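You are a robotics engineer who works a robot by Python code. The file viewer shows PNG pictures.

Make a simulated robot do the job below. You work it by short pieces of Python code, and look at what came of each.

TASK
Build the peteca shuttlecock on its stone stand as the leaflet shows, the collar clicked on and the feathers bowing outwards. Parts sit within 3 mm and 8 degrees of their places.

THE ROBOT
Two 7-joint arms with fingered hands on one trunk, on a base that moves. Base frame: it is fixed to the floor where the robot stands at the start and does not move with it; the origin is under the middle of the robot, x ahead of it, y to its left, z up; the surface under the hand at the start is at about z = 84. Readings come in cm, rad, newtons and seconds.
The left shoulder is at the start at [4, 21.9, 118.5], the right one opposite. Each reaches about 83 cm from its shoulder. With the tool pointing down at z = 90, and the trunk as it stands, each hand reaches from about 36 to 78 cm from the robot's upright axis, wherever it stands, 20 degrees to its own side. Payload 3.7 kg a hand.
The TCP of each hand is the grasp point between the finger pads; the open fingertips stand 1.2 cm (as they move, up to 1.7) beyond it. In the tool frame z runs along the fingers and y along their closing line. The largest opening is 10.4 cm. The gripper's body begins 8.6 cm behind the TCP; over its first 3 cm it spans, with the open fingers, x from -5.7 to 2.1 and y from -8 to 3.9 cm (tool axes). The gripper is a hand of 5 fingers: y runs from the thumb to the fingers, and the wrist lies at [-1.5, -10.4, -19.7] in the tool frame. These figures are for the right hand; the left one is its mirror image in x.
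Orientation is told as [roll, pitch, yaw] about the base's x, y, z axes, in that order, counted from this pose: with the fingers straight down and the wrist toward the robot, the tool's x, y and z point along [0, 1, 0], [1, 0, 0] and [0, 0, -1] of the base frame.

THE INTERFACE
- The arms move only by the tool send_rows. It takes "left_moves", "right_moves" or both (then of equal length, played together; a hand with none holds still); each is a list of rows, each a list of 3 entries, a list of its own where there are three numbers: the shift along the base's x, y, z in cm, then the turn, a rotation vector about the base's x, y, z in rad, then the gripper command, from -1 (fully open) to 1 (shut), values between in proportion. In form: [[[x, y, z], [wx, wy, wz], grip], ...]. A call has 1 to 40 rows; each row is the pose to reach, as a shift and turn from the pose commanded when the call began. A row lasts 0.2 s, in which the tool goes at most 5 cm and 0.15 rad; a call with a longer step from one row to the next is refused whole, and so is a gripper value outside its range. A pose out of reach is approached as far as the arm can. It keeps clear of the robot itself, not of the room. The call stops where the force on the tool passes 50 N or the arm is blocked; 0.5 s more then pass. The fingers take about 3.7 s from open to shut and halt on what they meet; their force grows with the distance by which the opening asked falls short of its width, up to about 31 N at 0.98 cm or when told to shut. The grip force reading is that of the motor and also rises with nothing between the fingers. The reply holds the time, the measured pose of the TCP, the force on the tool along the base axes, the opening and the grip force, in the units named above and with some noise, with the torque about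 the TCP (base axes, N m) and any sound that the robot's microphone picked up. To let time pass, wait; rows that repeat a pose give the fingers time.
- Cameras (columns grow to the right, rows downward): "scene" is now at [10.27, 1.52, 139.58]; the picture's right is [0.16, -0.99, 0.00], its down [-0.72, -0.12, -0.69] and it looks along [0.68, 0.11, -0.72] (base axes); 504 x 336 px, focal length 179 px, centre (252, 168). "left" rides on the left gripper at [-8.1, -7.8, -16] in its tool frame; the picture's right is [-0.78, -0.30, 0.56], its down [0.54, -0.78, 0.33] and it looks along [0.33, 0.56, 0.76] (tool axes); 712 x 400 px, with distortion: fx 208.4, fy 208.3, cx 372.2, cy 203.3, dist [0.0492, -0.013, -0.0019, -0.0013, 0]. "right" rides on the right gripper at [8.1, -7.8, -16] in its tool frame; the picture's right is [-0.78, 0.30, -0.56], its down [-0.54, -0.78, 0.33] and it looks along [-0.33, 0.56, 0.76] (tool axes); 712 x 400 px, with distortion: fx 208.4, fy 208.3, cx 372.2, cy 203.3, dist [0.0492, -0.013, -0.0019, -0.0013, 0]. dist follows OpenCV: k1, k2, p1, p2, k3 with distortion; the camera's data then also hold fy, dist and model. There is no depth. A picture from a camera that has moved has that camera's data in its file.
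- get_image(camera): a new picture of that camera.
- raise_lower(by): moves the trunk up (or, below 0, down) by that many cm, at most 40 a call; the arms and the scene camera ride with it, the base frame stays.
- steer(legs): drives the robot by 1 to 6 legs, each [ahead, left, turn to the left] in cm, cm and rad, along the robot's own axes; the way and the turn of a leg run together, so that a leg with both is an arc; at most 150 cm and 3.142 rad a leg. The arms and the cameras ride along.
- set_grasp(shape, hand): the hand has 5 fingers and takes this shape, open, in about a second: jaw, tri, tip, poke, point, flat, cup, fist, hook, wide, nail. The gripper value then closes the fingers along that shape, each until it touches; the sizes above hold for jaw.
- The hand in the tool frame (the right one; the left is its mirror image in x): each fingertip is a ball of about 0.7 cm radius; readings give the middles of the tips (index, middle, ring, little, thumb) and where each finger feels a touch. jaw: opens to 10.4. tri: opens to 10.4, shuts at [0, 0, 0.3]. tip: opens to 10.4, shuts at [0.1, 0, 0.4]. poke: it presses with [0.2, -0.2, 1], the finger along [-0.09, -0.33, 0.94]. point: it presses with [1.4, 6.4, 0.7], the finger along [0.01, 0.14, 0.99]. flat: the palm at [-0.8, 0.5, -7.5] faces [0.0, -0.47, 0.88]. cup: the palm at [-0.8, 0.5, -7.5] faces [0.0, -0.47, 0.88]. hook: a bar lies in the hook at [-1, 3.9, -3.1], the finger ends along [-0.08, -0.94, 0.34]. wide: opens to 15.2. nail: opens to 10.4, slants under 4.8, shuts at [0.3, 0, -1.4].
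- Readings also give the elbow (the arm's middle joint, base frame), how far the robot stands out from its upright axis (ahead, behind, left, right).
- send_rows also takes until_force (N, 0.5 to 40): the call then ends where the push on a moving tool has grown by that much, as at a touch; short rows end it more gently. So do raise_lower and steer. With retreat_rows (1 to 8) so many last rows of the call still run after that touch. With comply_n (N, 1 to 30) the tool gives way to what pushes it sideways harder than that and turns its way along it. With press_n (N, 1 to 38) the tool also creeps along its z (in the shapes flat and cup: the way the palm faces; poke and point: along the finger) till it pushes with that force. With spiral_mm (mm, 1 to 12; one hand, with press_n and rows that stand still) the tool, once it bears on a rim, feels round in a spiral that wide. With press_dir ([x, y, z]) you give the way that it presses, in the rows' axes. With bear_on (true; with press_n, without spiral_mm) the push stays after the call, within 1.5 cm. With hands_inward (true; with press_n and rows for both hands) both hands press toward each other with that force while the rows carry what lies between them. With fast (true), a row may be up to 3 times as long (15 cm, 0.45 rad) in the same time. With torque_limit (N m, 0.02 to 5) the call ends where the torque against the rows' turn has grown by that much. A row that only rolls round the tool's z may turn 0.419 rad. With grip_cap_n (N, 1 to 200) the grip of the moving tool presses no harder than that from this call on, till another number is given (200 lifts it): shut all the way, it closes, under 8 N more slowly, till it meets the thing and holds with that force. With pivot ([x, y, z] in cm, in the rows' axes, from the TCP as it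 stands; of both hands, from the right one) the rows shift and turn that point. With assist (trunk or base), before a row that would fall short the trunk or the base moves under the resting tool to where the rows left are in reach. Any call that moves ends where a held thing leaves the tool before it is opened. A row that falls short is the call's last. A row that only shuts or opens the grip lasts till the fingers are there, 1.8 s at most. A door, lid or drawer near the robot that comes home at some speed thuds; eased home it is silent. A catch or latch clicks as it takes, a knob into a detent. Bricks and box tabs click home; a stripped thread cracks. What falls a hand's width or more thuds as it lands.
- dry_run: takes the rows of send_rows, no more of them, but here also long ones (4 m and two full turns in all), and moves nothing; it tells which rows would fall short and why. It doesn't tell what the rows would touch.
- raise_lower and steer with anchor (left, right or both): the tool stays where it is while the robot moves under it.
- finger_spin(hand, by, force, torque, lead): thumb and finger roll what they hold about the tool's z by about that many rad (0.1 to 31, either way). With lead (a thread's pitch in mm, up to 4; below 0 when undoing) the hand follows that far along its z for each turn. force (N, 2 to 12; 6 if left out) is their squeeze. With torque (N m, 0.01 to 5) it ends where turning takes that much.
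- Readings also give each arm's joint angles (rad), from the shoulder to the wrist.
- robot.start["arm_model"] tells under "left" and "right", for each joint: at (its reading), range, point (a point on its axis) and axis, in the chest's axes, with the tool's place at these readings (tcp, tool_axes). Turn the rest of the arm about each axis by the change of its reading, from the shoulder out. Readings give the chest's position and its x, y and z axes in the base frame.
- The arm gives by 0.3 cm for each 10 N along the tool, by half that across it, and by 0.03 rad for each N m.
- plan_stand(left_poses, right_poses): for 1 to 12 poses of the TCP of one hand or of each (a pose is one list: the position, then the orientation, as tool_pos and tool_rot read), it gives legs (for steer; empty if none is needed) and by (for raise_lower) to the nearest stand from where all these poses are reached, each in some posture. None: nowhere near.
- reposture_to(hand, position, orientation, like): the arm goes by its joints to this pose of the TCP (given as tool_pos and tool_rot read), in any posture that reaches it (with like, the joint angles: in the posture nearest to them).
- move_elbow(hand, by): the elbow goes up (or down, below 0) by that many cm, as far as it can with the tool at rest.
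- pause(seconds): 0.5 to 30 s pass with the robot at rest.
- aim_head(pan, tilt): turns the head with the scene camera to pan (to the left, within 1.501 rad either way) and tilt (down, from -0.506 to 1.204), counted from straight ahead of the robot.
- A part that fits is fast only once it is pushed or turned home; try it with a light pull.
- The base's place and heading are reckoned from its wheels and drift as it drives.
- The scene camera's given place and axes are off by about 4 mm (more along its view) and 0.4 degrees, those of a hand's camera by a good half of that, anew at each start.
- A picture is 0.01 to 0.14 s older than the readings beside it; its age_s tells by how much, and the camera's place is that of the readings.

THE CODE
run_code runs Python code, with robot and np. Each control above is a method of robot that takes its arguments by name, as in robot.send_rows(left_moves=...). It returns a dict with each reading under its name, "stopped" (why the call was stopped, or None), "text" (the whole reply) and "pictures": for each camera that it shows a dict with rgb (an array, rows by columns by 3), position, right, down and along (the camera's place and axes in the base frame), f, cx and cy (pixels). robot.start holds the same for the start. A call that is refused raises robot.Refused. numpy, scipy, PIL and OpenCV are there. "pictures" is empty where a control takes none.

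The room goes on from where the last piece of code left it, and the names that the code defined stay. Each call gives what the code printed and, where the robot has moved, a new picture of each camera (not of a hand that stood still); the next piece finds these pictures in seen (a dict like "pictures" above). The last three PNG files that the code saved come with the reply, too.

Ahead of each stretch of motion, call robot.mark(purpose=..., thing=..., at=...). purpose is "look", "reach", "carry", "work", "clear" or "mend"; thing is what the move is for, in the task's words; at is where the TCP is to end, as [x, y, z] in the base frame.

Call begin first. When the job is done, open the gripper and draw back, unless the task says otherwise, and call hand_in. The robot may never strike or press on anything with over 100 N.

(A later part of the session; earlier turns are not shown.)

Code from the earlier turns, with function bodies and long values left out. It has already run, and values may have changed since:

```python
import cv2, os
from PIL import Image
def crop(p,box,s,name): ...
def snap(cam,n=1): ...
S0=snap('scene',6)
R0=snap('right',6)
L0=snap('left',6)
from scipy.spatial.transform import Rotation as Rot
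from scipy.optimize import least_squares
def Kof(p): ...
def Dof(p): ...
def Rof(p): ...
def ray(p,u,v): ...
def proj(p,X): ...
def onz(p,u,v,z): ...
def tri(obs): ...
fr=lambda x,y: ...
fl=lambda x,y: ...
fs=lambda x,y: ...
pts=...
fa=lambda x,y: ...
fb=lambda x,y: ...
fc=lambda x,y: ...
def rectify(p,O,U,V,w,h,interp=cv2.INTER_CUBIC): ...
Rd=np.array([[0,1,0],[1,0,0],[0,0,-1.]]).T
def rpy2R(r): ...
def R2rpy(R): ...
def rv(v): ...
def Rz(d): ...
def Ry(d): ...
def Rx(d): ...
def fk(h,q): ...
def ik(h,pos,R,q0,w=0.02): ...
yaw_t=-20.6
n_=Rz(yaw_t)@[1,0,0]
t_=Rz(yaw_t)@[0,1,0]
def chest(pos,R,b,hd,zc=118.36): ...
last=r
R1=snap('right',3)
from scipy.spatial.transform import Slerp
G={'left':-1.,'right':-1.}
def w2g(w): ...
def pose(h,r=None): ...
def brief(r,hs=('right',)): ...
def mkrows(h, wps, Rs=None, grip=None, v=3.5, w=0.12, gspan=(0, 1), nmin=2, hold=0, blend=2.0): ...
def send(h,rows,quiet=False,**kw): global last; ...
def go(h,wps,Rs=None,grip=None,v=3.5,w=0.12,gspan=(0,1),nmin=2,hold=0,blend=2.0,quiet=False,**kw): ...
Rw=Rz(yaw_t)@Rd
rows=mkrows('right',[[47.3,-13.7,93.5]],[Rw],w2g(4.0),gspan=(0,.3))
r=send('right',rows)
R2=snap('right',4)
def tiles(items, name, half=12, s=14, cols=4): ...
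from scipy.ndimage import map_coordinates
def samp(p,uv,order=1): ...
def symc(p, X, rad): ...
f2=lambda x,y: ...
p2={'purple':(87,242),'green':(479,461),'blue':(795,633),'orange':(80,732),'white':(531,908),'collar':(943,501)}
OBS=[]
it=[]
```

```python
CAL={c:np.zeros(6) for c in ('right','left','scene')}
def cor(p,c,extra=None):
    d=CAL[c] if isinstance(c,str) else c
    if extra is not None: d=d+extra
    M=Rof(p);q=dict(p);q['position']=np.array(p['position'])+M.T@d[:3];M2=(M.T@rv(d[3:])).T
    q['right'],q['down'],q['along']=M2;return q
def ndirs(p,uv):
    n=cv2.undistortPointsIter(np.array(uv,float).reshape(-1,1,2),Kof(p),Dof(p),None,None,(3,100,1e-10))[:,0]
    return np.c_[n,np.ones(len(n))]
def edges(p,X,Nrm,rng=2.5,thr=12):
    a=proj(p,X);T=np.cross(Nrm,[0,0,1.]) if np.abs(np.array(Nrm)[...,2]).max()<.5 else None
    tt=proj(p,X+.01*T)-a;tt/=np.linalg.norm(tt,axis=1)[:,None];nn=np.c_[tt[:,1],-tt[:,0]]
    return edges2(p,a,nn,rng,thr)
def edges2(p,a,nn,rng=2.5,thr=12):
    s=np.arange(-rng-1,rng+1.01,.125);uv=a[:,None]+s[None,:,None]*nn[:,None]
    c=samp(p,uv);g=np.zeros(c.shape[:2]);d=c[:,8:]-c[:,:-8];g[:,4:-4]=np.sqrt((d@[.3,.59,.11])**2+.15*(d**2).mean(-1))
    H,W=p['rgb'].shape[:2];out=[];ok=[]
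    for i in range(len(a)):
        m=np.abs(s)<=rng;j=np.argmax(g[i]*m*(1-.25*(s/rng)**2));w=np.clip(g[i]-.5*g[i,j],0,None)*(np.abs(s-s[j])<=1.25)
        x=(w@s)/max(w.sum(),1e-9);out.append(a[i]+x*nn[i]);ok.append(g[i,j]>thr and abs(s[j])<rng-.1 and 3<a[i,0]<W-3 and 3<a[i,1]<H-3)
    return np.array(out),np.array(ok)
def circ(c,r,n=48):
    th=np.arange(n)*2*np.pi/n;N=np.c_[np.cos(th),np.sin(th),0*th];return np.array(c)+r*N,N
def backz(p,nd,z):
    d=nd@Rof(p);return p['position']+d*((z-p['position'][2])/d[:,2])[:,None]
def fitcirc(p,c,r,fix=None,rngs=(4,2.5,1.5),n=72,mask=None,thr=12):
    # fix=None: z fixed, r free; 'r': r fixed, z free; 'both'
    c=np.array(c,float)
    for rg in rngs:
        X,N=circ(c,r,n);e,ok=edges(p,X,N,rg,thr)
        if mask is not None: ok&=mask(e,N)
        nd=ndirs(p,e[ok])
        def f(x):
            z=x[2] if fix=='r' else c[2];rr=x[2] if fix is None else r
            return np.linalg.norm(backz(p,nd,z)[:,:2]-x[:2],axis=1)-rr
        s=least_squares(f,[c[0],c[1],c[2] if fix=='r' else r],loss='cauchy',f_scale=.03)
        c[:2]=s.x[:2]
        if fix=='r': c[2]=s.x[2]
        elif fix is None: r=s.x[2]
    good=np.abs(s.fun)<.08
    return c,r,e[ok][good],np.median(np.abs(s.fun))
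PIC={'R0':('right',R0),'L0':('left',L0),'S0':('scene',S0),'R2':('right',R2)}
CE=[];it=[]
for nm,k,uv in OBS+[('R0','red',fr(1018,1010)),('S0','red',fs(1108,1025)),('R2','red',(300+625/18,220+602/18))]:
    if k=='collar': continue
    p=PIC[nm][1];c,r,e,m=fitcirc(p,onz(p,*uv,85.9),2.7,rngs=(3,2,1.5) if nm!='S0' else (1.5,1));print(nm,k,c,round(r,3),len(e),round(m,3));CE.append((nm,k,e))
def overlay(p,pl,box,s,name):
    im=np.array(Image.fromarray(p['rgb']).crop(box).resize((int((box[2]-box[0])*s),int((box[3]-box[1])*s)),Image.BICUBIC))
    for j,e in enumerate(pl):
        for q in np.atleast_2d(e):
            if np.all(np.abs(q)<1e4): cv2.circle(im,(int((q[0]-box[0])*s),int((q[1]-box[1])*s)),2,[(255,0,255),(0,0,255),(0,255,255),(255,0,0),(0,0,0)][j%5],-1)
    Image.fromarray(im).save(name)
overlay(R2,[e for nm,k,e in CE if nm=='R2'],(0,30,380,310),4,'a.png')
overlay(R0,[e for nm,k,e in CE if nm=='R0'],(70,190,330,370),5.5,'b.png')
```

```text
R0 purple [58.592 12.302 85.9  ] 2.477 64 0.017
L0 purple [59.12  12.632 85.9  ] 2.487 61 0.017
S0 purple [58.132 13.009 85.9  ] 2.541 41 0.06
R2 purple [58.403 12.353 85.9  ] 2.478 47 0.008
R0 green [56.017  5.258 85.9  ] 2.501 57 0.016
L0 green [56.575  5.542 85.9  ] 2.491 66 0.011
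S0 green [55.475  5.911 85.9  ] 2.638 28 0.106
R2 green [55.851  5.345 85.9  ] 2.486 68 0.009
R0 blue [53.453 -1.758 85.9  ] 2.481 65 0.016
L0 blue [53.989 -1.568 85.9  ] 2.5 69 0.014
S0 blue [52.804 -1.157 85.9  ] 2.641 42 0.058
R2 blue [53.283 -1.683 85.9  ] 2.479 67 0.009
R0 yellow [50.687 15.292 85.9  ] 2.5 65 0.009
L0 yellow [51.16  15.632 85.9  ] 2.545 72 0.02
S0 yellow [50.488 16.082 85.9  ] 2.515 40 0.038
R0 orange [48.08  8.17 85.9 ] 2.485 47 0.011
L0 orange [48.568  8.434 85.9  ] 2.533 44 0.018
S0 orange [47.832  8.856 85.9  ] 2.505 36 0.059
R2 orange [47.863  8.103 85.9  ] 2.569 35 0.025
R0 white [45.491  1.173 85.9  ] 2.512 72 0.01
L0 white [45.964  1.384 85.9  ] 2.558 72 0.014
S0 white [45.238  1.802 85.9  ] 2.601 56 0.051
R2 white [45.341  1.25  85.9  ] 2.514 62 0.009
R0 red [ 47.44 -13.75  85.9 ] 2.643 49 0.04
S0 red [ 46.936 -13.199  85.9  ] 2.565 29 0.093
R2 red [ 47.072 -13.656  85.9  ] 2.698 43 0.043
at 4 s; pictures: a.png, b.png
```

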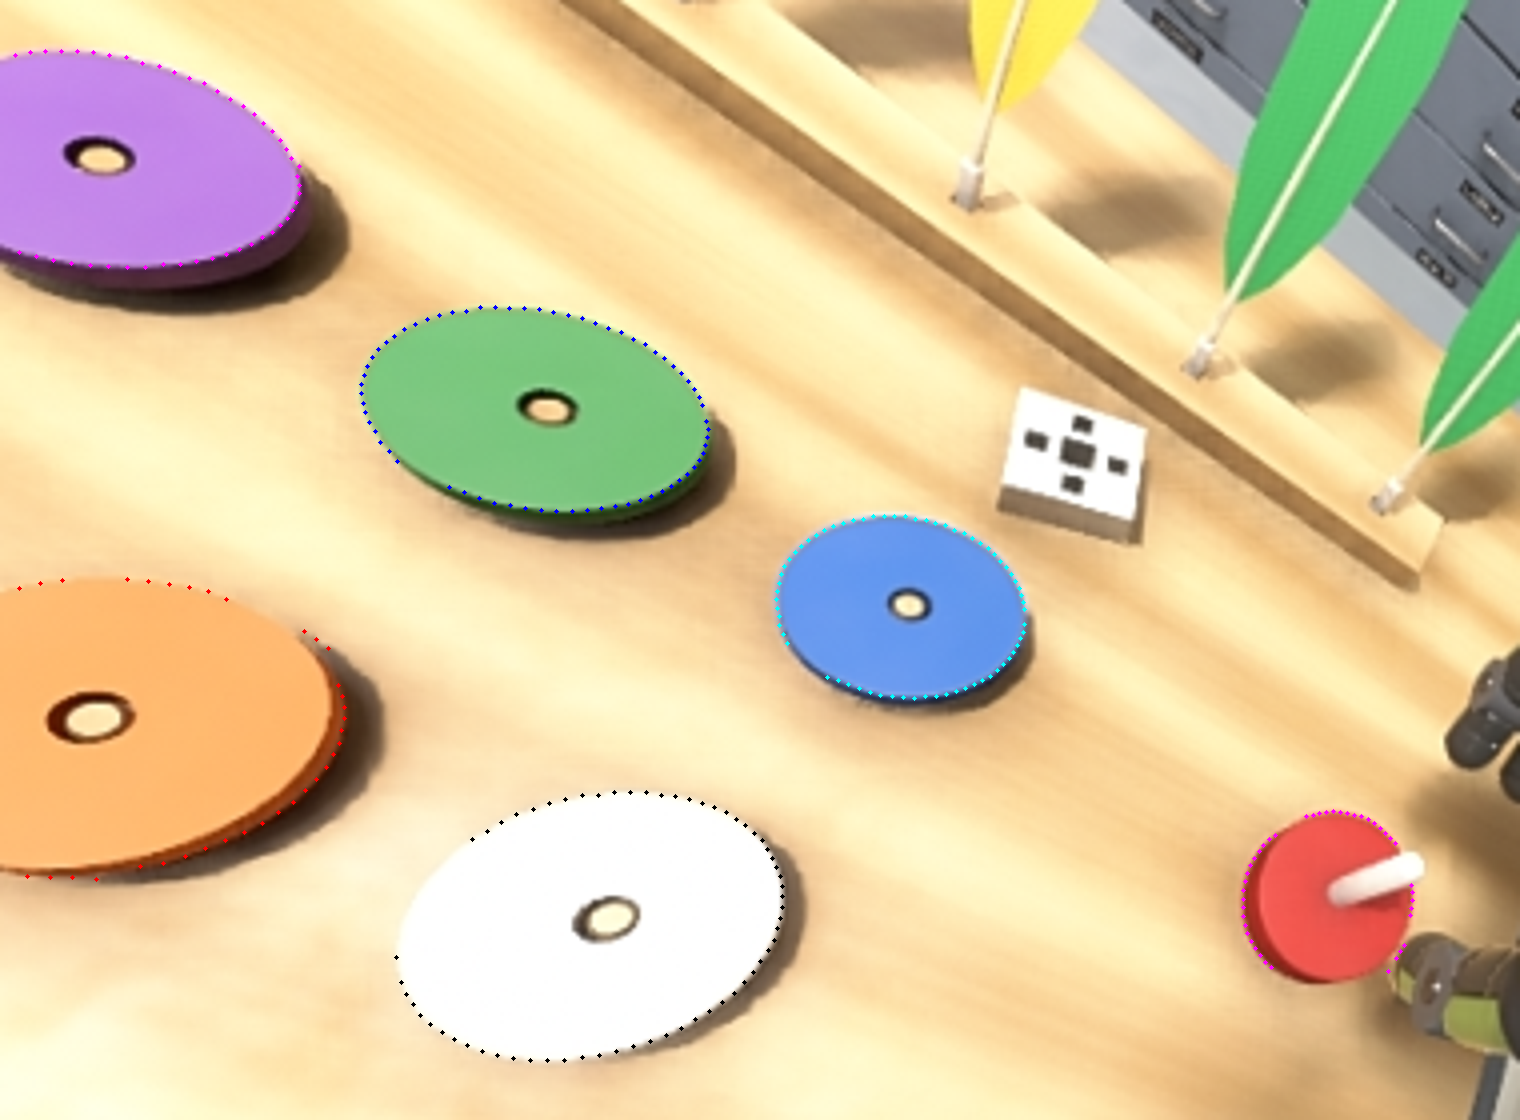

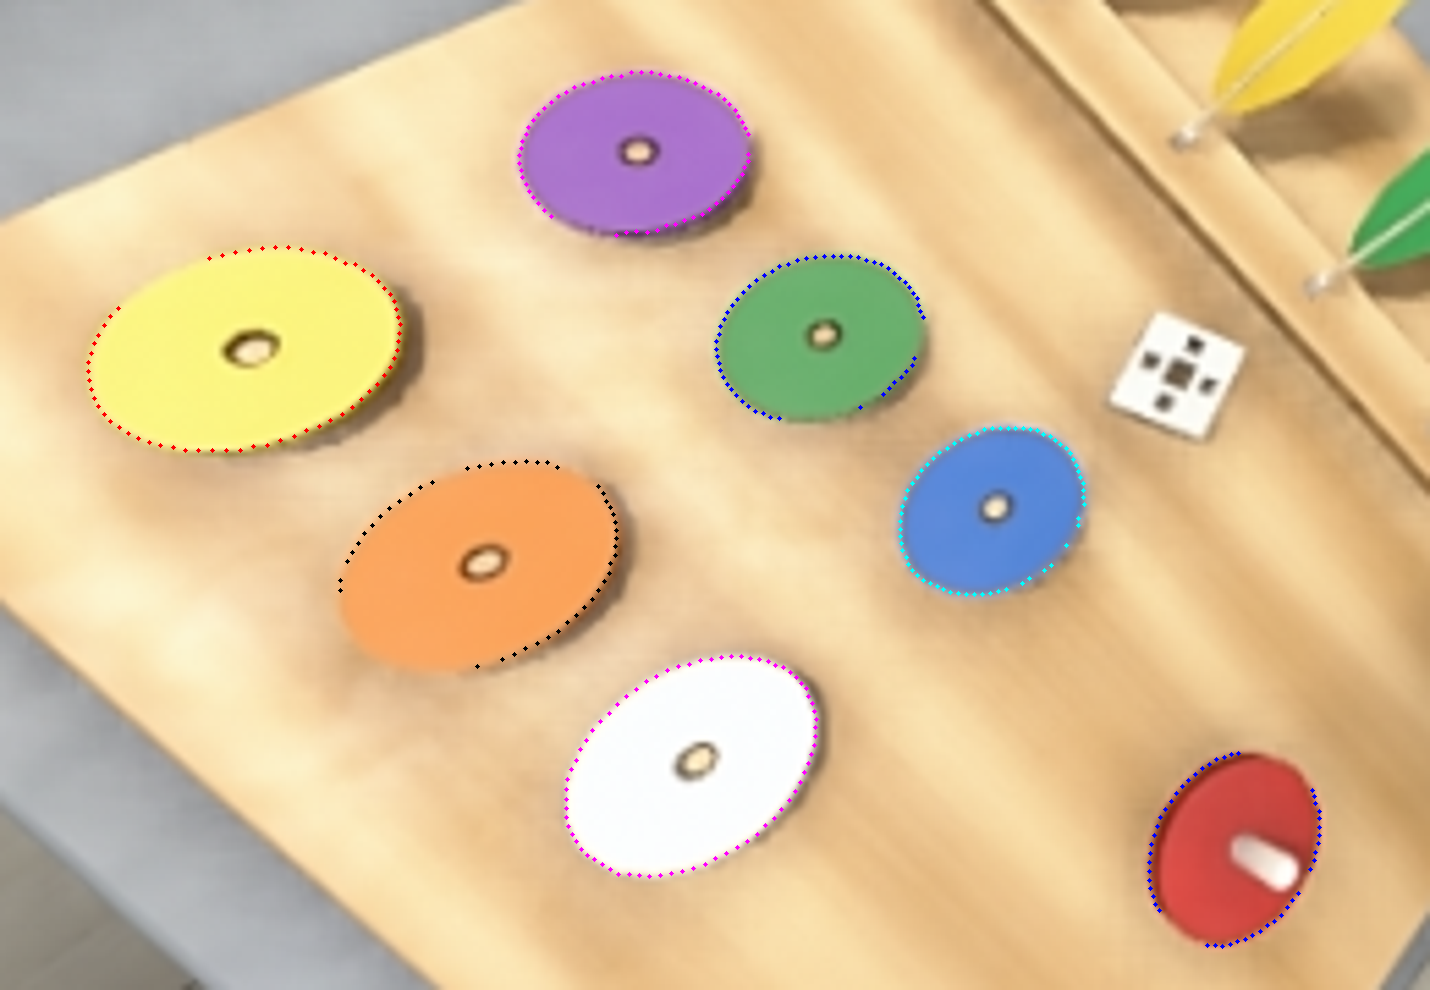

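```python
CE=[(nm,k,e) for nm,k,e in CE if nm!='S0' and k!='red' and (nm,k) not in [('R2','orange'),('L0','white'),('L0','yellow'),('L0','orange')]]
PO=[(nm,k,uv,.6 if k!='collar' else .25) for nm,k,uv in OBS if nm=='S0' or k=='collar' or nm=='L0']
PO+=[('R0','red',(70+1250/5.5,190+848/5.5),.4),('R2','red',(300+625/18,220+604/18),.3),('S0','red',fs(1108,1025),.8),
     ('R0','post',(70+1282/5.5,190+872/5.5),.4),('R2','post',(300+955/18,220+474/18),.4),('S0','post',fs(1140,945),.8)]
for k in ['mat_fl','rack_l']:
    a,b,c=pts[k];PO+=[('R0',k,fr(*a),.7),('L0',k,fl(*b),.7),('S0',k,fs(*c),.8)]
PO+=[('R2','rack_l',f2(458,45),.8),('L0','BR',fa(1262,732),.8),('R0','BR',fb(903,850),.8),('S0','BR',fc(583,697),.8),('R0','TR',fb(1425,152),.8),('S0','TR',fc(700,197),.8)]
X3={k:tri([(PIC[nm][1],uv) for nm,kk,uv,s in PO if kk==k])[0] for k in set(o[1] for o in PO)}
EP={}   # picture name -> epoch (0 before the drive)
def BA(extra=None,verbose=True):
    keys=sorted(X3);cams=['right','left','scene'];pn=sorted(PIC)
    nd=[ndirs(PIC[nm][1],e) for nm,k,e in CE];ndp=[ndirs(PIC[nm][1],[uv])[0] for nm,k,uv,s in PO]
    def un(x):
        C=dict(zip(cams,x[:18].reshape(3,6)));E=dict(zip(pn,x[18:18+6*len(pn)].reshape(-1,6)));X=dict(zip(keys,x[18+6*len(pn):-3].reshape(-1,3)))
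        Q={n:cor(PIC[n][1],C[PIC[n][0]],E[n]) for n in pn}
        for n in pn:
            if EP.get(n)==0:
                M=rv([0,0,x[-1]]);q=Q[n];q['position']=M@q['position']+[x[-3],x[-2],0]
                for a in('right','down','along'): q[a]=M@q[a]
        return C,E,X,Q
    def f(x):
        C,E,X,Q=un(x);res=[x[-3:]/[2,2,.03]]
        for c in cams: res.append(C[c]/([.25]*3+[.005]*3 if c!='scene' else [.4,.4,.6]+[.008]*3))
        for n in pn: res.append(E[n]/([.025]*3+[.001]*3))
        for (nm,k,e),d in zip(CE,nd): res.append((np.linalg.norm(backz(Q[nm],d,X[k][2])[:,:2]-X[k][:2],axis=1)-RAD.get(k,2.49))/.07)
        for (nm,k,uv,s),d in zip(PO,ndp):
            c=np.array([Q[nm]['right'],Q[nm]['down'],Q[nm]['along']])@(X[k]-Q[nm]['position']);res.append((c[:2]/c[2]-d[:2])*Q[nm]['f']/s)
        zs=np.array([X[k][2] for k in ['purple','green','blue','yellow','orange','white']]);res.append((zs-zs.mean())/.01)
        res.append((X['red'][:2]-X['post'][:2])/.01)
        if extra: res+=extra(C,X,Q)
        return np.concatenate(res)
    x0=np.r_[np.concatenate([CAL[c] for c in cams]),np.zeros(6*len(pn)),np.concatenate([X3[k] for k in keys]),0,0,0]
    s=least_squares(f,x0,loss='soft_l1',x_scale='jac');C,E,X,Q=un(s.x)
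    sd=np.sqrt(np.diag(np.linalg.inv(s.jac.T@s.jac)))
    for c in cams: CAL[c]=C[c].copy()
    X3.update(X)
    if verbose:
        for i,c in enumerate(cams): print(c,C[c][:3],np.degrees(C[c][3:]),'sd',sd[6*i:6*i+3],np.degrees(sd[6*i+3:6*i+6]))
        for i,k in enumerate(keys): print(k,X[k],sd[18+6*len(pn)+3*i:][:3],'n,t',round(X[k]@n_,2),round(X[k]@t_,2))
        print('cost',s.cost,len(s.fun),'drift',s.x[-3:])
    return Q
RAD={}
Q=BA()
pp,RR=pose('right');tips=np.array(last['right_fingertips'])@RR.T+pp
def ballring(p,c,r,n=24):
    d=c-p['position'];d/=np.linalg.norm(d);a=np.cross(d,[0,0,1.]);a/=np.linalg.norm(a);b=np.cross(d,a);th=np.arange(n)*2*np.pi/n
    return proj(p,c+r*(np.outer(np.cos(th),a)+np.outer(np.sin(th),b)))
overlay(R2,[np.vstack([ballring(Q['R2'],c,.7) for c in tips[[0,1,4]]]),np.vstack([ballring(R2,c,.7) for c in tips[[0,1,4]]])],(330,180,430,300),10,'a.png')
```

```text
right [-0.411 -0.237 -0.292] [0.174 0.132 0.264] sd [0.259 0.218 0.225] [0.185 0.175 0.207]
left [ 0.118  0.407 -0.099] [ 0.186 -0.27   0.135] sd [0.215 0.254 0.229] [0.222 0.199 0.21 ]
scene [ 0.063 -0.022  0.26 ] [ 0.225  0.078 -0.216] sd [0.33  0.335 0.388] [0.295 0.289 0.344]
BR [65.831 19.024 84.577] [0.27  0.275 0.407] n,t 54.93 40.97
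TR [ 79.16   13.457 110.976] [1.276 0.532 0.865] n,t 69.36 40.45
blue [53.542 -1.169 86.025] [0.205 0.221 0.267] n,t 50.53 17.74
collar [59.426 -3.935 86.351] [0.218 0.234 0.28 ] n,t 57.01 17.23
green [56.141  5.858 86.026] [0.196 0.224 0.267] n,t 50.49 25.24
mat_fl [82.837 10.389 84.624] [0.413 0.315 0.461] n,t 73.89 38.87
orange [48.201  8.772 86.025] [0.194 0.21  0.267] n,t 42.03 25.17
post [ 47.47  -13.219  90.592] [0.226 0.246 0.333] n,t 49.09 4.33
purple [58.727 12.889 86.022] [0.192 0.229 0.267] n,t 50.44 32.73
rack_l [68.864 10.129 86.249] [0.27  0.269 0.322] n,t 60.9 33.71
red [ 47.469 -13.22   86.134] [0.226 0.246 0.358] n,t 49.09 4.33
white [45.601  1.779 86.029] [0.197 0.21  0.267] n,t 42.06 17.71
yellow [50.829 15.884 86.026] [0.193 0.213 0.267] n,t 41.99 32.75
cost 52.420230293241175 931 drift [-0. -0. -0.]
at 4 s; pictures: a.png
```

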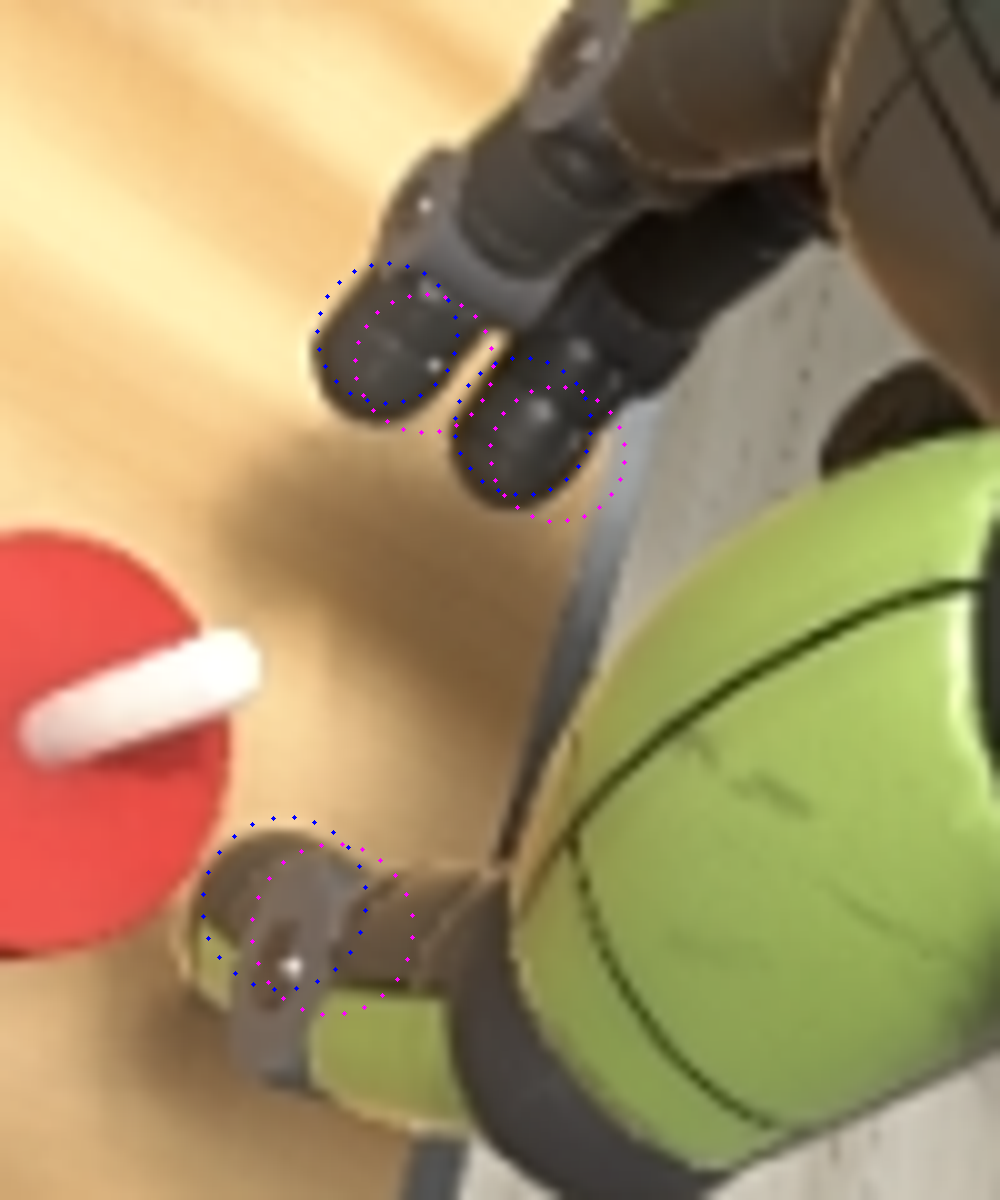

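```python
def tipsW(h,r):
    pp,RR=pose(h,r);return np.array(r[h+'_fingertips'])@RR.T+pp
tl=tipsW('left',robot.start);tr0=tipsW('right',robot.start)
overlay(L0,[np.vstack([ballring(L0,c,.7) for c in tl]),np.vstack([ballring(Q['L0'],c,.7) for c in tl[[0,4]]])],(320,175,430,335),8,'a.png')
overlay(R0,[np.vstack([ballring(R0,c,.7) for c in tr0])],(320,175,430,335),8,'b.png')
tips2=tips.copy()
print(proj(L0,tl),proj(R0,tr0),proj(R2,tips2))
```

```text
[[366.83  194.819]
 [355.701 202.475]
 [342.061 208.304]
 [320.429 212.652]
 [403.506 312.816]] [[379.284 192.273]
 [390.016 199.855]
 [404.012 206.936]
 [424.599 210.511]
 [343.222 309.612]] [[368.738 213.342]
 [382.308 222.625]
 [433.575 250.179]
 [452.128 258.186]
 [358.477 270.225]]
at 4 s; pictures: a.png, b.png
```

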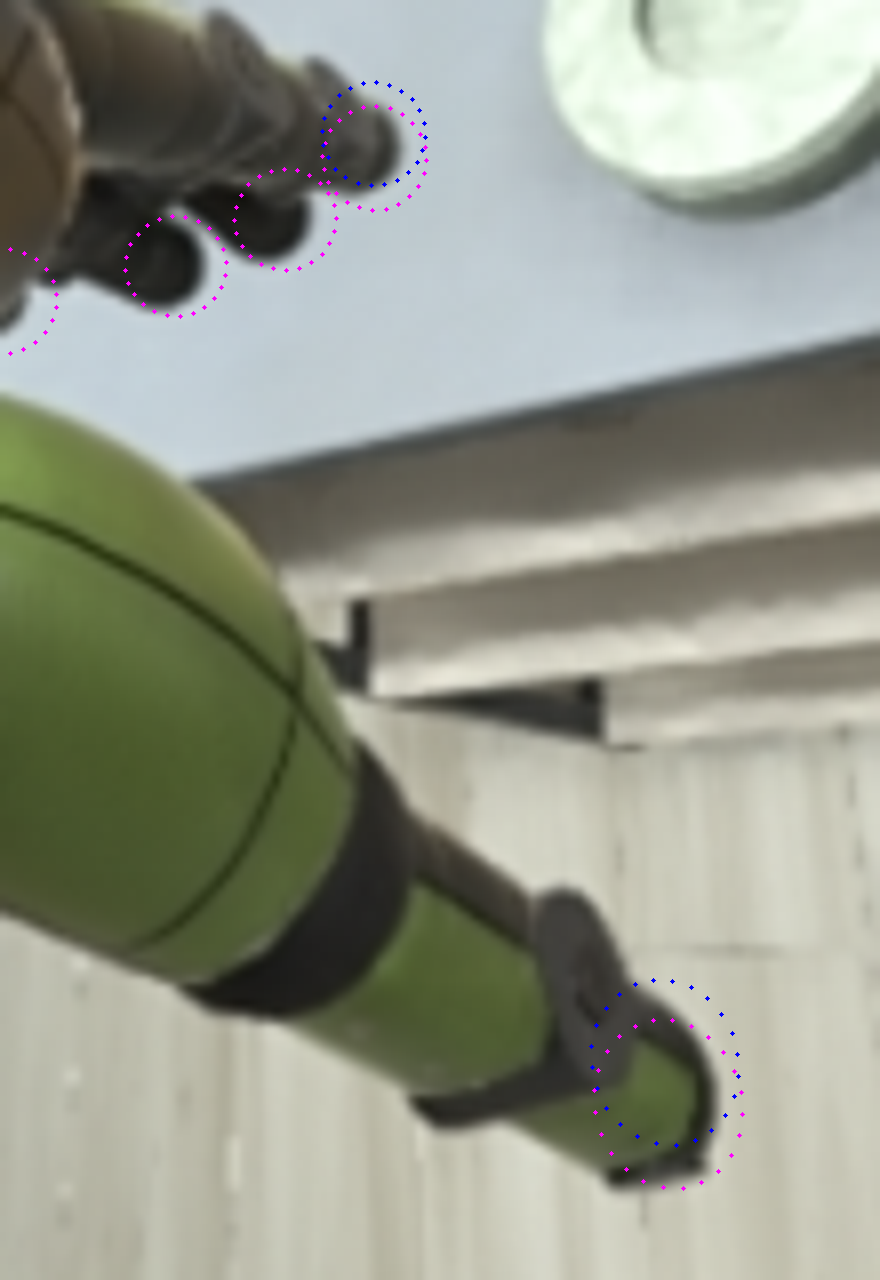

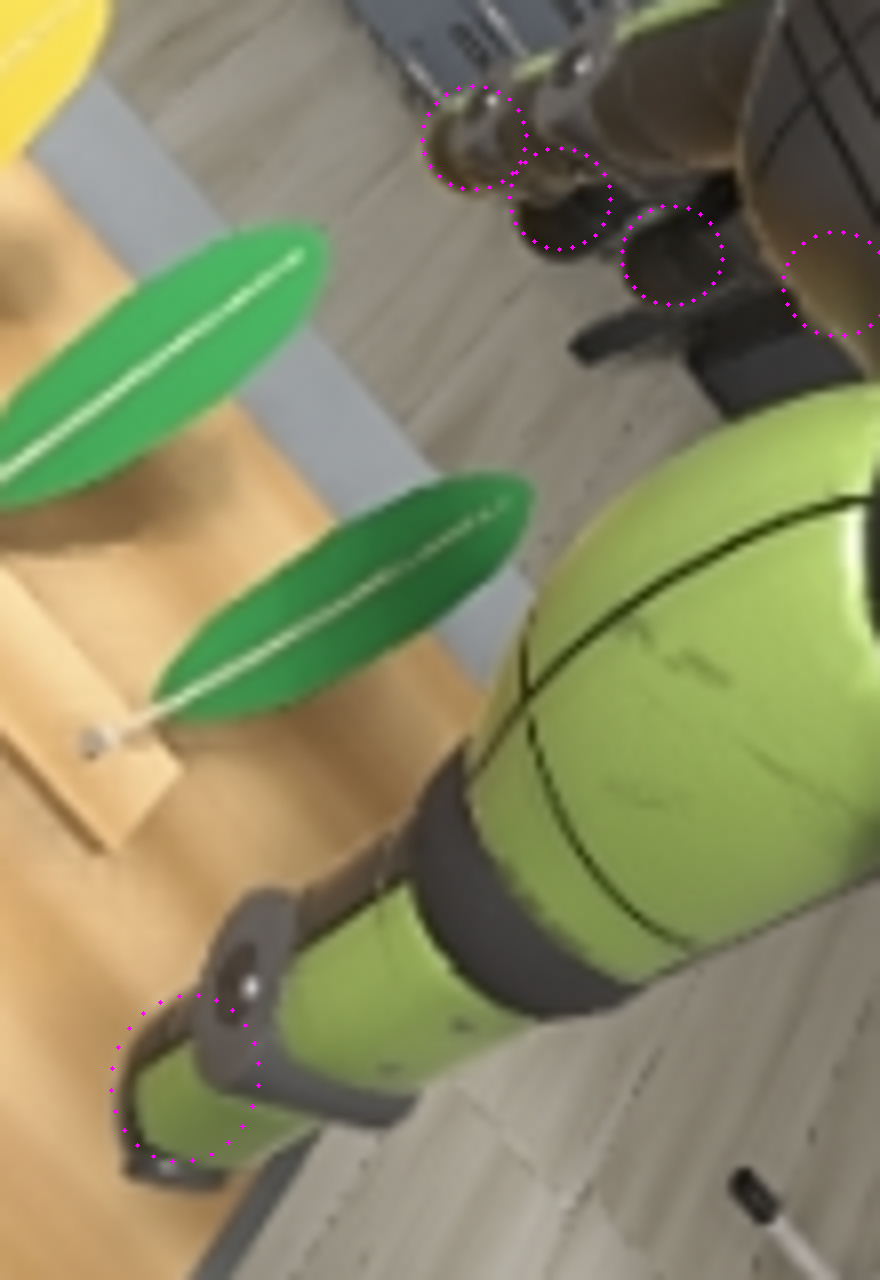

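```python
ANCH=[('right',R0,tr0[0],proj(R0,tr0[0])[0]+[0,1.2],.6),('right',R0,tr0[1],proj(R0,tr0[1])[0]+[0.2,1.5],.6),
('right',R2,tips2[0],[368.4,214.9],.5),('right',R2,tips2[1],[382.1,224.1],.5),('right',R2,tips2[4],[357.9,271.5],.7),
('left',L0,tl[0],proj(L0,tl[0])[0]+[-2.5,-1.1],.6),('left',L0,tl[1],proj(L0,tl[1])[0]+[-2.6,-.7],.6),('left',L0,tl[2],proj(L0,tl[2])[0]+[-2.4,-.7],.6),('left',L0,tl[4],proj(L0,tl[4])[0]+[-2.7,-2],1.)]
def anch(C,X,Q): return [(proj(cor(p,C[c]),W)[0]-uv)/s for c,p,W,uv,s in ANCH]
Q=BA(anch)
```

```text
right [-0.02  -0.172 -0.131] [-0.034  0.095  0.27 ] sd [0.063 0.053 0.094] [0.128 0.145 0.128]
left [ 0.301  0.239 -0.087] [ 0.354 -0.079  0.214] sd [0.072 0.091 0.112] [0.197 0.143 0.094]
scene [ 0.209 -0.016  0.2  ] [ 0.195  0.299 -0.185] sd [0.378 0.324 0.358] [0.269 0.309 0.318]
BR [65.816 18.559 84.627] [0.203 0.128 0.313] n,t 55.08 40.53
TR [ 79.282  13.01  110.912] [1.26  0.468 0.831] n,t 69.64 40.07
blue [53.511 -1.592 86.063] [0.058 0.051 0.089] n,t 50.65 17.34
collar [59.379 -4.371 86.401] [0.074 0.058 0.115] n,t 57.12 16.8
green [56.123  5.433 86.065] [0.064 0.048 0.09 ] n,t 50.62 24.83
mat_fl [82.715  9.882 84.725] [0.356 0.14  0.363] n,t 73.95 38.35
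orange [48.19   8.367 86.064] [0.068 0.052 0.09 ] n,t 42.16 24.79
post [ 47.421 -13.643  90.634] [0.071 0.124 0.221] n,t 49.19 3.91
purple [58.721 12.456 86.061] [0.074 0.048 0.091] n,t 50.58 32.32
rack_l [68.831  9.665 86.289] [0.195 0.106 0.197] n,t 61.03 33.26
red [ 47.419 -13.644  86.166] [0.071 0.124 0.257] n,t 49.19 3.91
white [45.572  1.374 86.068] [0.058 0.055 0.09 ] n,t 42.17 17.32
yellow [50.832 15.475 86.065] [0.079 0.051 0.09 ] n,t 42.14 32.37
cost 56.45307337157103 949 drift [-0. -0.  0.]
at 4 s; pictures: none, as the robot has not moved
```

```python
yaw_t=-20.4;n_=Rz(yaw_t)@[1,0,0];t_=Rz(yaw_t)@[0,1,0];Rw=Rz(yaw_t)@Rd
top=[(266,590),(290,450),(380,320),(600,236),(760,272),(890,405),(955,630),(915,800),(760,955),(600,990),(450,945),(320,790)]
P=np.array([onz(Q['R2'],300+x/18,220+y/18,86.1) for x,y in top])
s=least_squares(lambda x:np.linalg.norm(P[:,:2]-x[:2],axis=1)-x[2],[47.4,-13.6,2.6]);print(s.x,s.fun)
c,r,e,m=fitcirc(Q['R2'],[*s.x[:2],86.1],s.x[2],rngs=(1,));print(c,r,m)
c0,r0,e0,m=fitcirc(Q['R0'],[*s.x[:2],86.1],s.x[2],rngs=(.8,));print(c0,r0,m)
overlay(R2,[proj(Q['R2'],circ(c,r)[0]),proj(Q['R2'],circ(c-[0,0,1.2],r)[0]),proj(Q['R2'],circ(c-[0,0,1.6],r)[0]),proj(Q['R2'],circ(c,.38,12)[0]),proj(Q['R2'],circ(c+[0,0,4.5],.38,12)[0])],(300,225,365,285),16,'a.png')
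cs,rs,e,m=fitcirc(Q['L0'],onz(Q['L0'],*fa(1022,1040),88.),2.8,rngs=(2,1.5));print(cs,rs,m)
co,ro,e,m=fitcirc(Q['L0'],cs,5.9,rngs=(3,1.5));print(co,ro,m)
co2,ro2,e,m=fitcirc(Q['R0'],co,ro,rngs=(5,2,1.5));print(co2,ro2,m)
cs2,rs2,e,m=fitcirc(Q['R0'],co2,rs,rngs=(2,1.5));print(cs2,rs2,m)
overlay(R0,[proj(Q['R0'],circ(co2,ro2)[0]),proj(Q['R0'],circ(co2,2.8)[0]),proj(Q['R0'],circ(co2-[0,0,.8],2.8)[0])],(0,90,110,200),10,'b.png')
overlay(L0,[proj(Q['L0'],circ(co,ro)[0]),proj(Q['L0'],circ(co,2.8)[0]),proj(Q['L0'],circ(co-[0,0,.8],2.8)[0])],(380,145,445,210),16,'c.png')
```

```text
[ 47.452 -13.691   2.475] [-0.002  0.038  0.029 -0.02   0.008 -0.041  0.007  0.028  0.005  0.004  0.006 -0.063]
[ 47.44  -13.694  86.1  ] 2.4846637099584 0.010869875822816066
[ 47.41  -13.693  86.1  ] 2.5030529237046255 0.020852127585740066
[57.586 31.959 88.   ] 2.6809221223413844 0.02910663017116355
[57.711 31.973 88.   ] 5.565682708516023 0.019143126201323746
[58.298 31.366 88.   ] 5.548349149155275 0.012094753799626545
[58.278 31.341 88.   ] 2.664471344127036 0.01663490133945955
at 4 s; pictures: a.png, b.png, c.png
```

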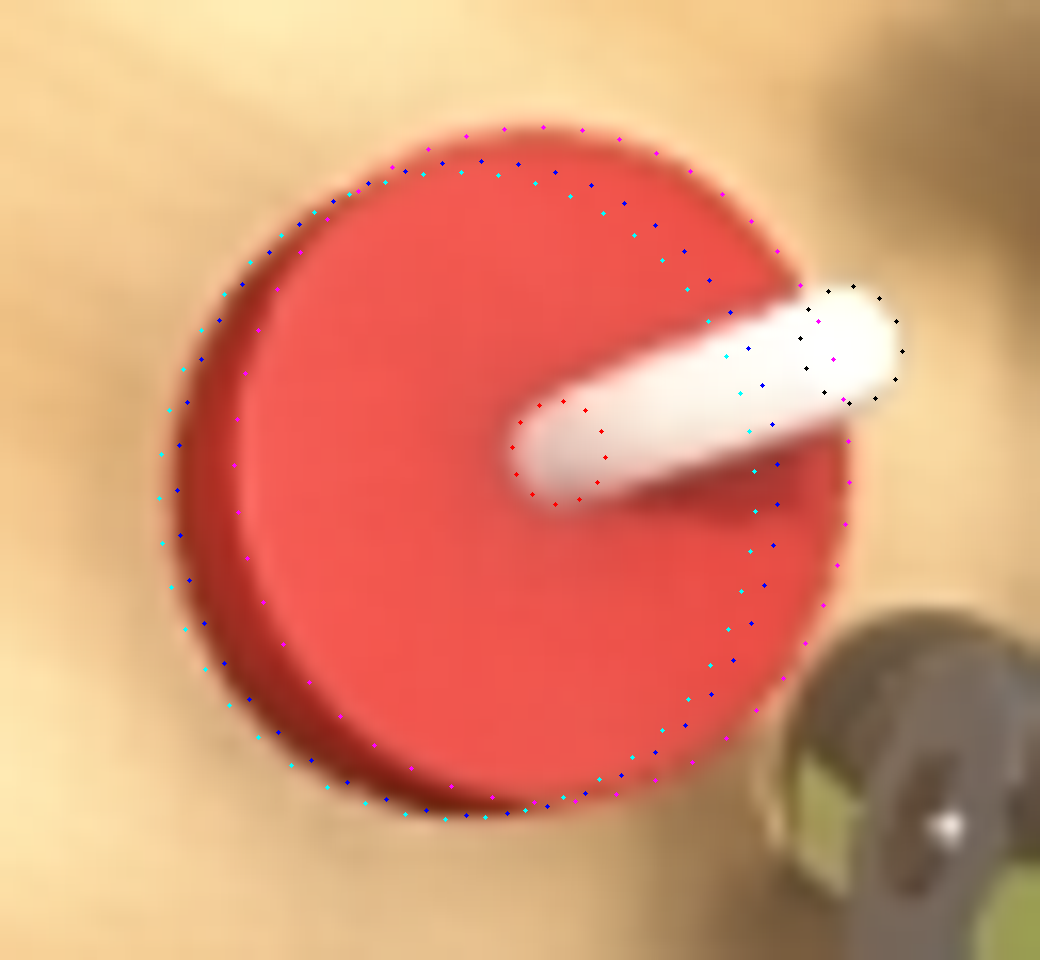

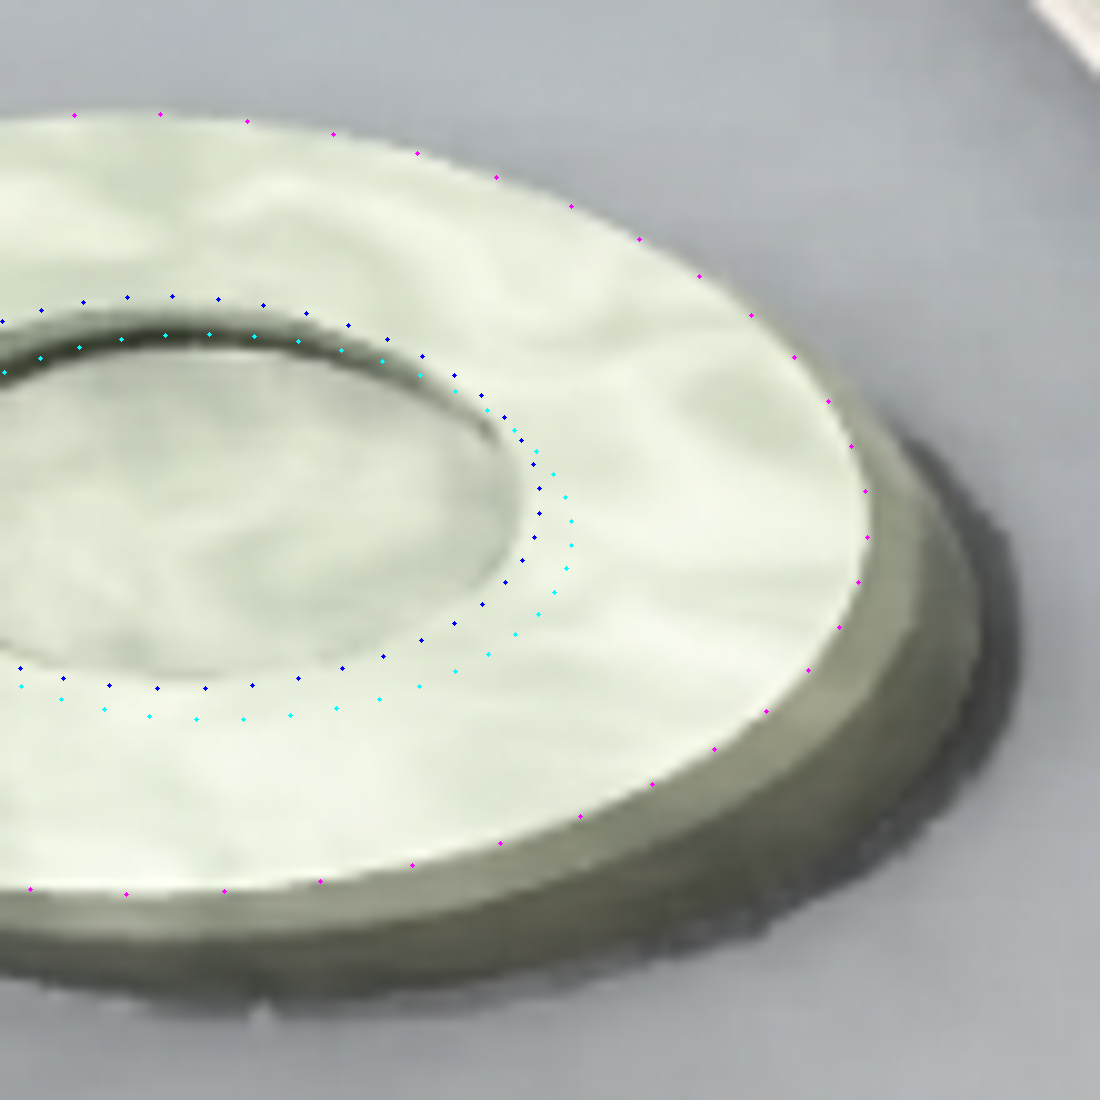

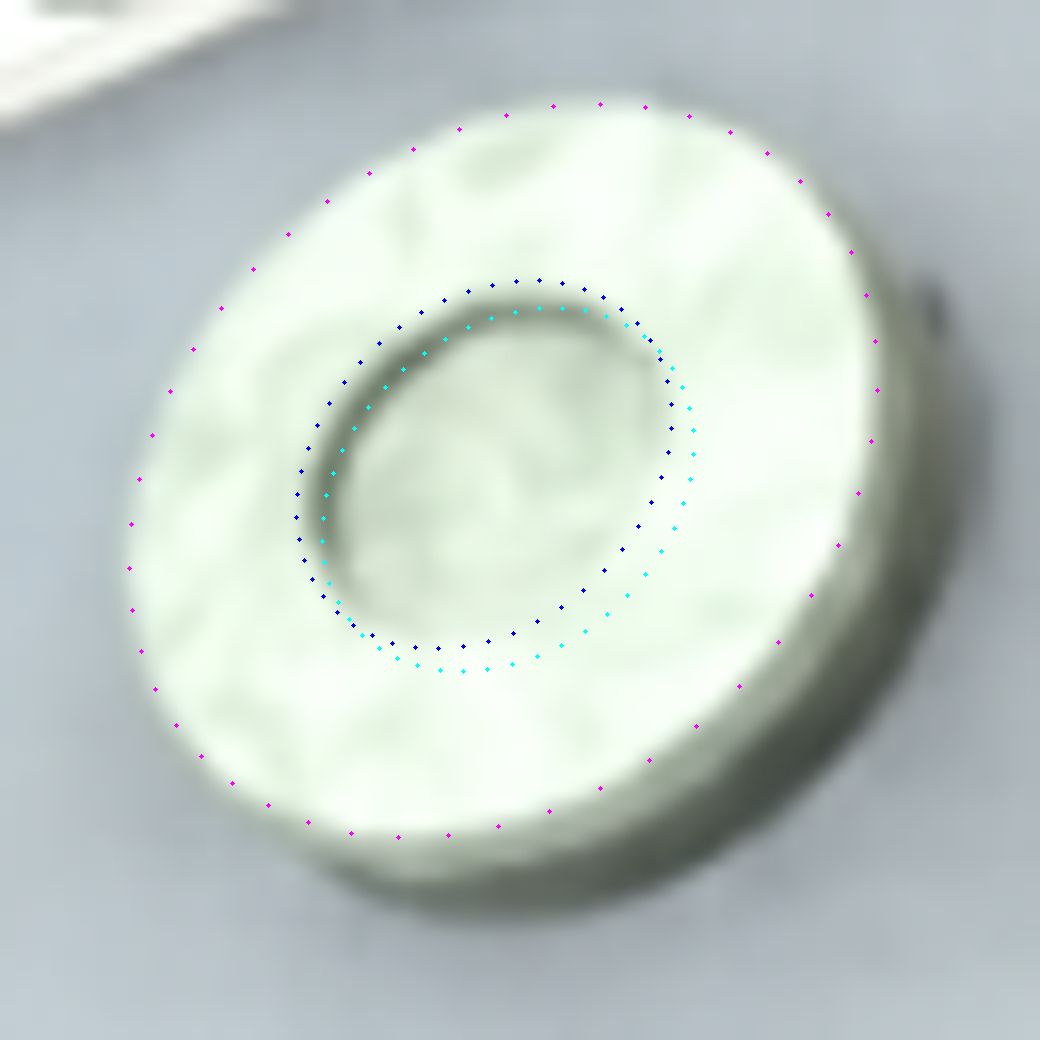

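```python
robot.mark(purpose='reach',thing='red base with post',at=[47.44,-13.68,86.17])
r=go('right',[[47.44,-13.68,86.17]],[Rw],w2g(6.8),v=1.1,gspan=(0,.2))
R3=snap('right',3)
crop(R3,(310,180,450,310),8,'a.png')
```

```text
clock: 6.2
right_tool_pos: [47.3, -13.64, 86.38]
right_tool_rot: [-0.002, 0.0, -0.353]
right_ft_force: [-0.2, -0.1, -0.8]
right_torque: [-0.01, -0.02, 0.0]
right_width: 6.87
right_grasp_force: 0.0
right_fingertips: [[0.88, 4.06, 0.39], [-0.87, 4.15, 0.38], [-2.45, -0.71, -5.51], [-3.65, -0.86, -6.21], [-0.06, -4.24, 0.27]]
right_joint angles: [1.159, 0.649, -1.513, 1.986, -2.59, 1.607, -1.45]
right joints allow a turn about the tool's z of: [4.887, -1.222]
at 6 s; pictures: scene, right, a.png
```

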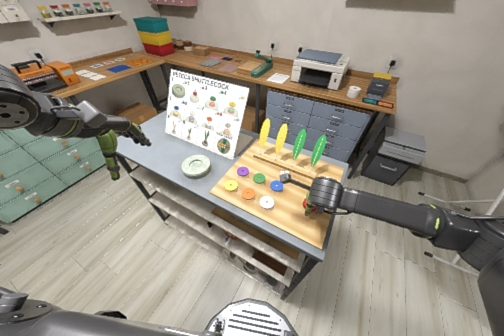

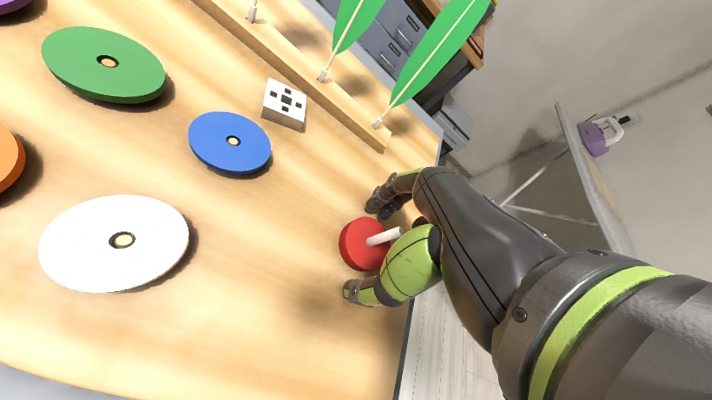

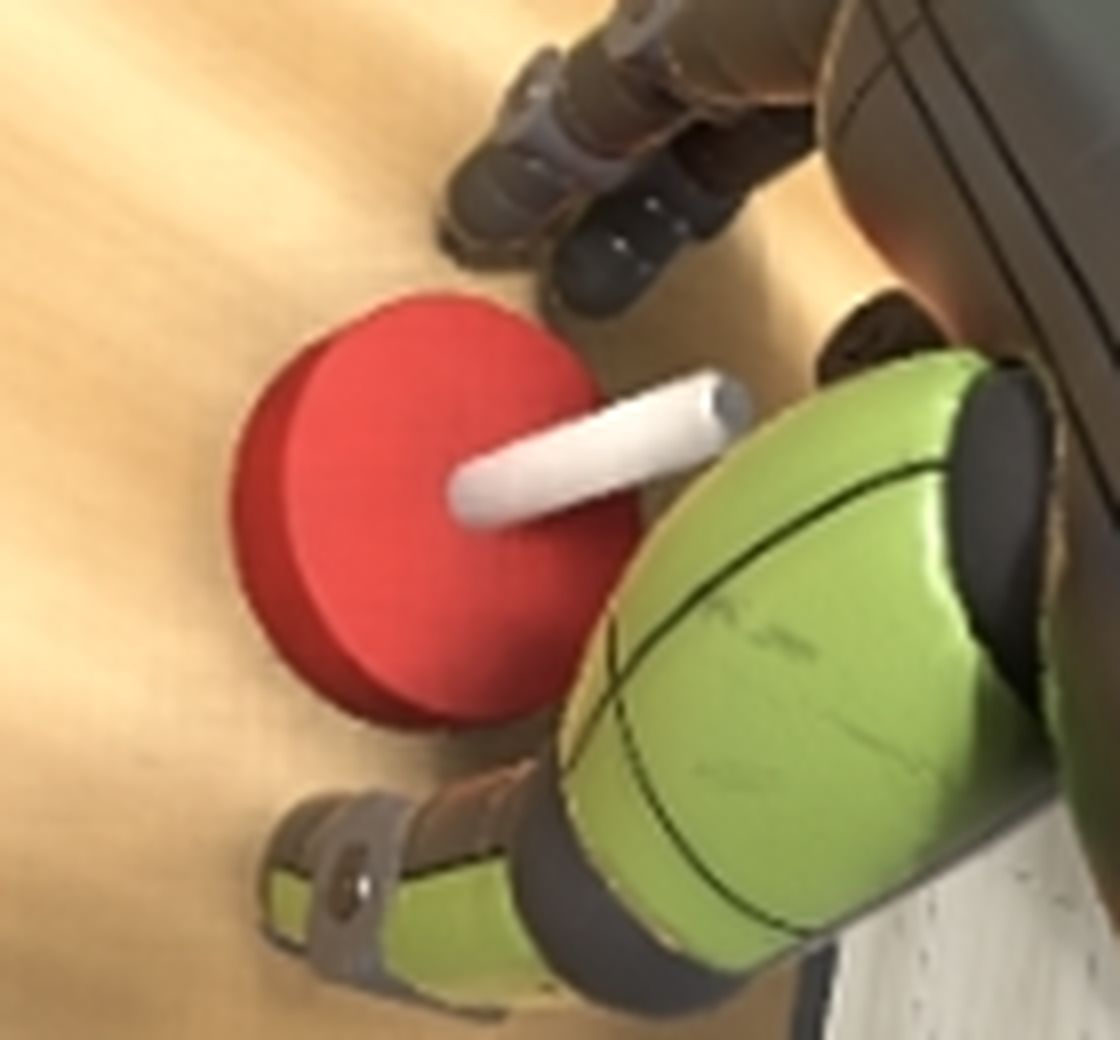

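```python
TC={}
for h,p in (('right',R0),('left',L0)):
    pp,RR=pose(h,robot.start);TC[h]=(RR.T@(p['position']-pp),RR.T@Rof(p).T);print(TC[h])
def tool_of(h,p):
    RR=Rof(p).T@TC[h][1].T;return p['position']-RR@TC[h][0],RR
for p in (R1,R2,R3,seen['right']): pp,RR=tool_of('right',p);print(pp,R2rpy(RR))
q=cor(R3,'right')
PIC['R3']=('right',R3)
for k in ['green','blue','white']:
    c,r,e,m=fitcirc(q,X3[k],2.49,rngs=(2,1.2));print(k,c,r,m,X3[k]);CE.append(('R3',k,e))
c,r,e,m=fitcirc(q,[47.44,-13.69,86.1],2.49,rngs=(1.5,1));print(c,r,m);CE.append(('R3','red',e))
c,r,e,m=fitcirc(Q['R2'],[47.44,-13.69,86.1],2.49,rngs=(1,));CE.append(('R2','red',e))
PO.append(('R3','collar',symc(q,X3['collar'],1.4),.25));PO.append(('R3','post',(310+733/8,180+403/8),.4))
Q=BA(anch)
```

```text
(array([  8.052,  -7.9  , -16.044]), array([[-0.775, -0.536, -0.334],
       [ 0.297, -0.776,  0.557],
       [-0.558,  0.332,  0.76 ]]))
(array([ -8.021,  -7.648, -16.147]), array([[-0.775,  0.538,  0.332],
       [-0.298, -0.774,  0.559],
       [ 0.557,  0.334,  0.76 ]]))
[ 57.726  -6.357 114.642] [-0.001  0.003 -0.001]
[ 47.213 -13.658  93.558] [ 0.001  0.    -0.362]
[ 47.413 -13.615  86.092] [-0.001  0.004 -0.354]
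[ 47.413 -13.615  86.092] [-0.001  0.004 -0.354]
green [56.082  5.306 86.065] 2.4646805897694057 0.006306063028603148 [56.123  5.433 86.065]
blue [53.49  -1.668 86.063] 2.4651876358567004 0.007952126314018315 [53.511 -1.592 86.063]
white [45.617  1.292 86.068] 2.491756746296947 0.005239994446856855 [45.572  1.374 86.068]
[ 47.499 -13.722  86.1  ] 2.4764103373360813 0.010874689136437743
right [-0.082 -0.108 -0.202] [0.155 0.249 0.359] sd [0.062 0.052 0.091] [0.124 0.137 0.134]
left [ 0.318  0.229 -0.093] [ 0.341 -0.12   0.199] sd [0.073 0.092 0.113] [0.2   0.144 0.088]
scene [ 0.216 -0.026  0.172] [ 0.199  0.292 -0.202] sd [0.38  0.324 0.347] [0.268 0.31  0.316]
BR [65.875 18.574 84.6  ] [0.203 0.128 0.313] n,t 55.27 40.37
TR [ 79.297  13.048 110.951] [1.258 0.466 0.823] n,t 69.78 39.87
blue [53.55  -1.593 86.042] [0.051 0.051 0.083] n,t 50.75 17.17
collar [59.434 -4.375 86.345] [0.066 0.054 0.099] n,t 57.23 16.62
green [56.165  5.434 86.043] [0.059 0.048 0.085] n,t 50.75 24.67
mat_fl [82.842  9.894 84.677] [0.354 0.139 0.362] n,t 74.2 38.15
orange [48.227  8.367 86.044] [0.065 0.054 0.085] n,t 42.29 24.65
post [ 47.474 -13.682  90.656] [0.052 0.065 0.099] n,t 49.27 3.72
purple [58.763 12.462 86.04 ] [0.072 0.048 0.086] n,t 50.73 32.16
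rack_l [68.889  9.678 86.291] [0.191 0.104 0.189] n,t 61.2 33.08
red [ 47.473 -13.684  86.127] [0.051 0.064 0.098] n,t 49.27 3.72
white [45.609  1.375 86.051] [0.051 0.058 0.084] n,t 42.27 17.19
yellow [50.87  15.475 86.045] [0.078 0.052 0.085] n,t 42.28 32.24
cost 71.96314619476432 1274 drift [ 0. -0.  0.]
at 6 s; pictures: none, as the robot has not moved
```

```python
CUR={}
_pose_r=lambda h,r:(np.array(r[h+'_tool_pos'],float),rpy2R(r[h+'_tool_rot']))
def pose(h,r=None): return _pose_r(h,r) if r is not None else CUR[h]
def sync(h,p=None):
    CUR[h]=tool_of(h,p or snap(h));return CUR[h]
def send(h,rows,quiet=False,**kw):
    global last
    r=robot.send_rows(**{h+'_moves':rows},**kw);last=r;G[h]=rows[-1][2]
    if r['stopped'] or 'press_n' in kw or 'comply_n' in kw: CUR[h]=_pose_r(h,r)
    else: CUR[h]=(CUR[h][0]+rows[-1][0],rv(rows[-1][1])@CUR[h][1])
    if not quiet: brief(r,(h,))
    elif r['stopped']: print('STOPPED',r['stopped'])
    return r
def grip(h,g,n=1,**kw): return send(h,[[[0,0,0],[0,0,0],float(g)]]*n,**kw)
sync('right',R3);sync('left',L0)
r=grip('right',1,2,grip_cap_n=10)
```

```text
clock: 8.3
right_tool_pos: [47.51, -13.56, 86.22]
right_tool_rot: [-0.002, -0.002, -0.354]
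right_ft_force: [0.9, 0.2, 0.8]
right_mean force: [0.08, 0.02, -0.13]
right_torque: [0.0, -0.01, 0.02]
right_width: 4.11
right_grasp_force: 10.3
right_fingertips: [[0.96, 2.66, 0.39], [-0.89, 2.62, 0.41], [-2.36, -0.68, -6.19], [-3.66, -0.64, -6.81], [-0.04, -3.18, 0.27]]
right_touch: [[0.67, 2.18, 0.39], [-0.61, 2.14, 0.4], -, -, [0.0, -2.61, 0.35]]
right_joint angles: [1.161, 0.649, -1.513, 1.988, -2.59, 1.607, -1.449]
right joints allow a turn about the tool's z of: [4.887, -1.222]
at 8 s; pictures: scene, right
```

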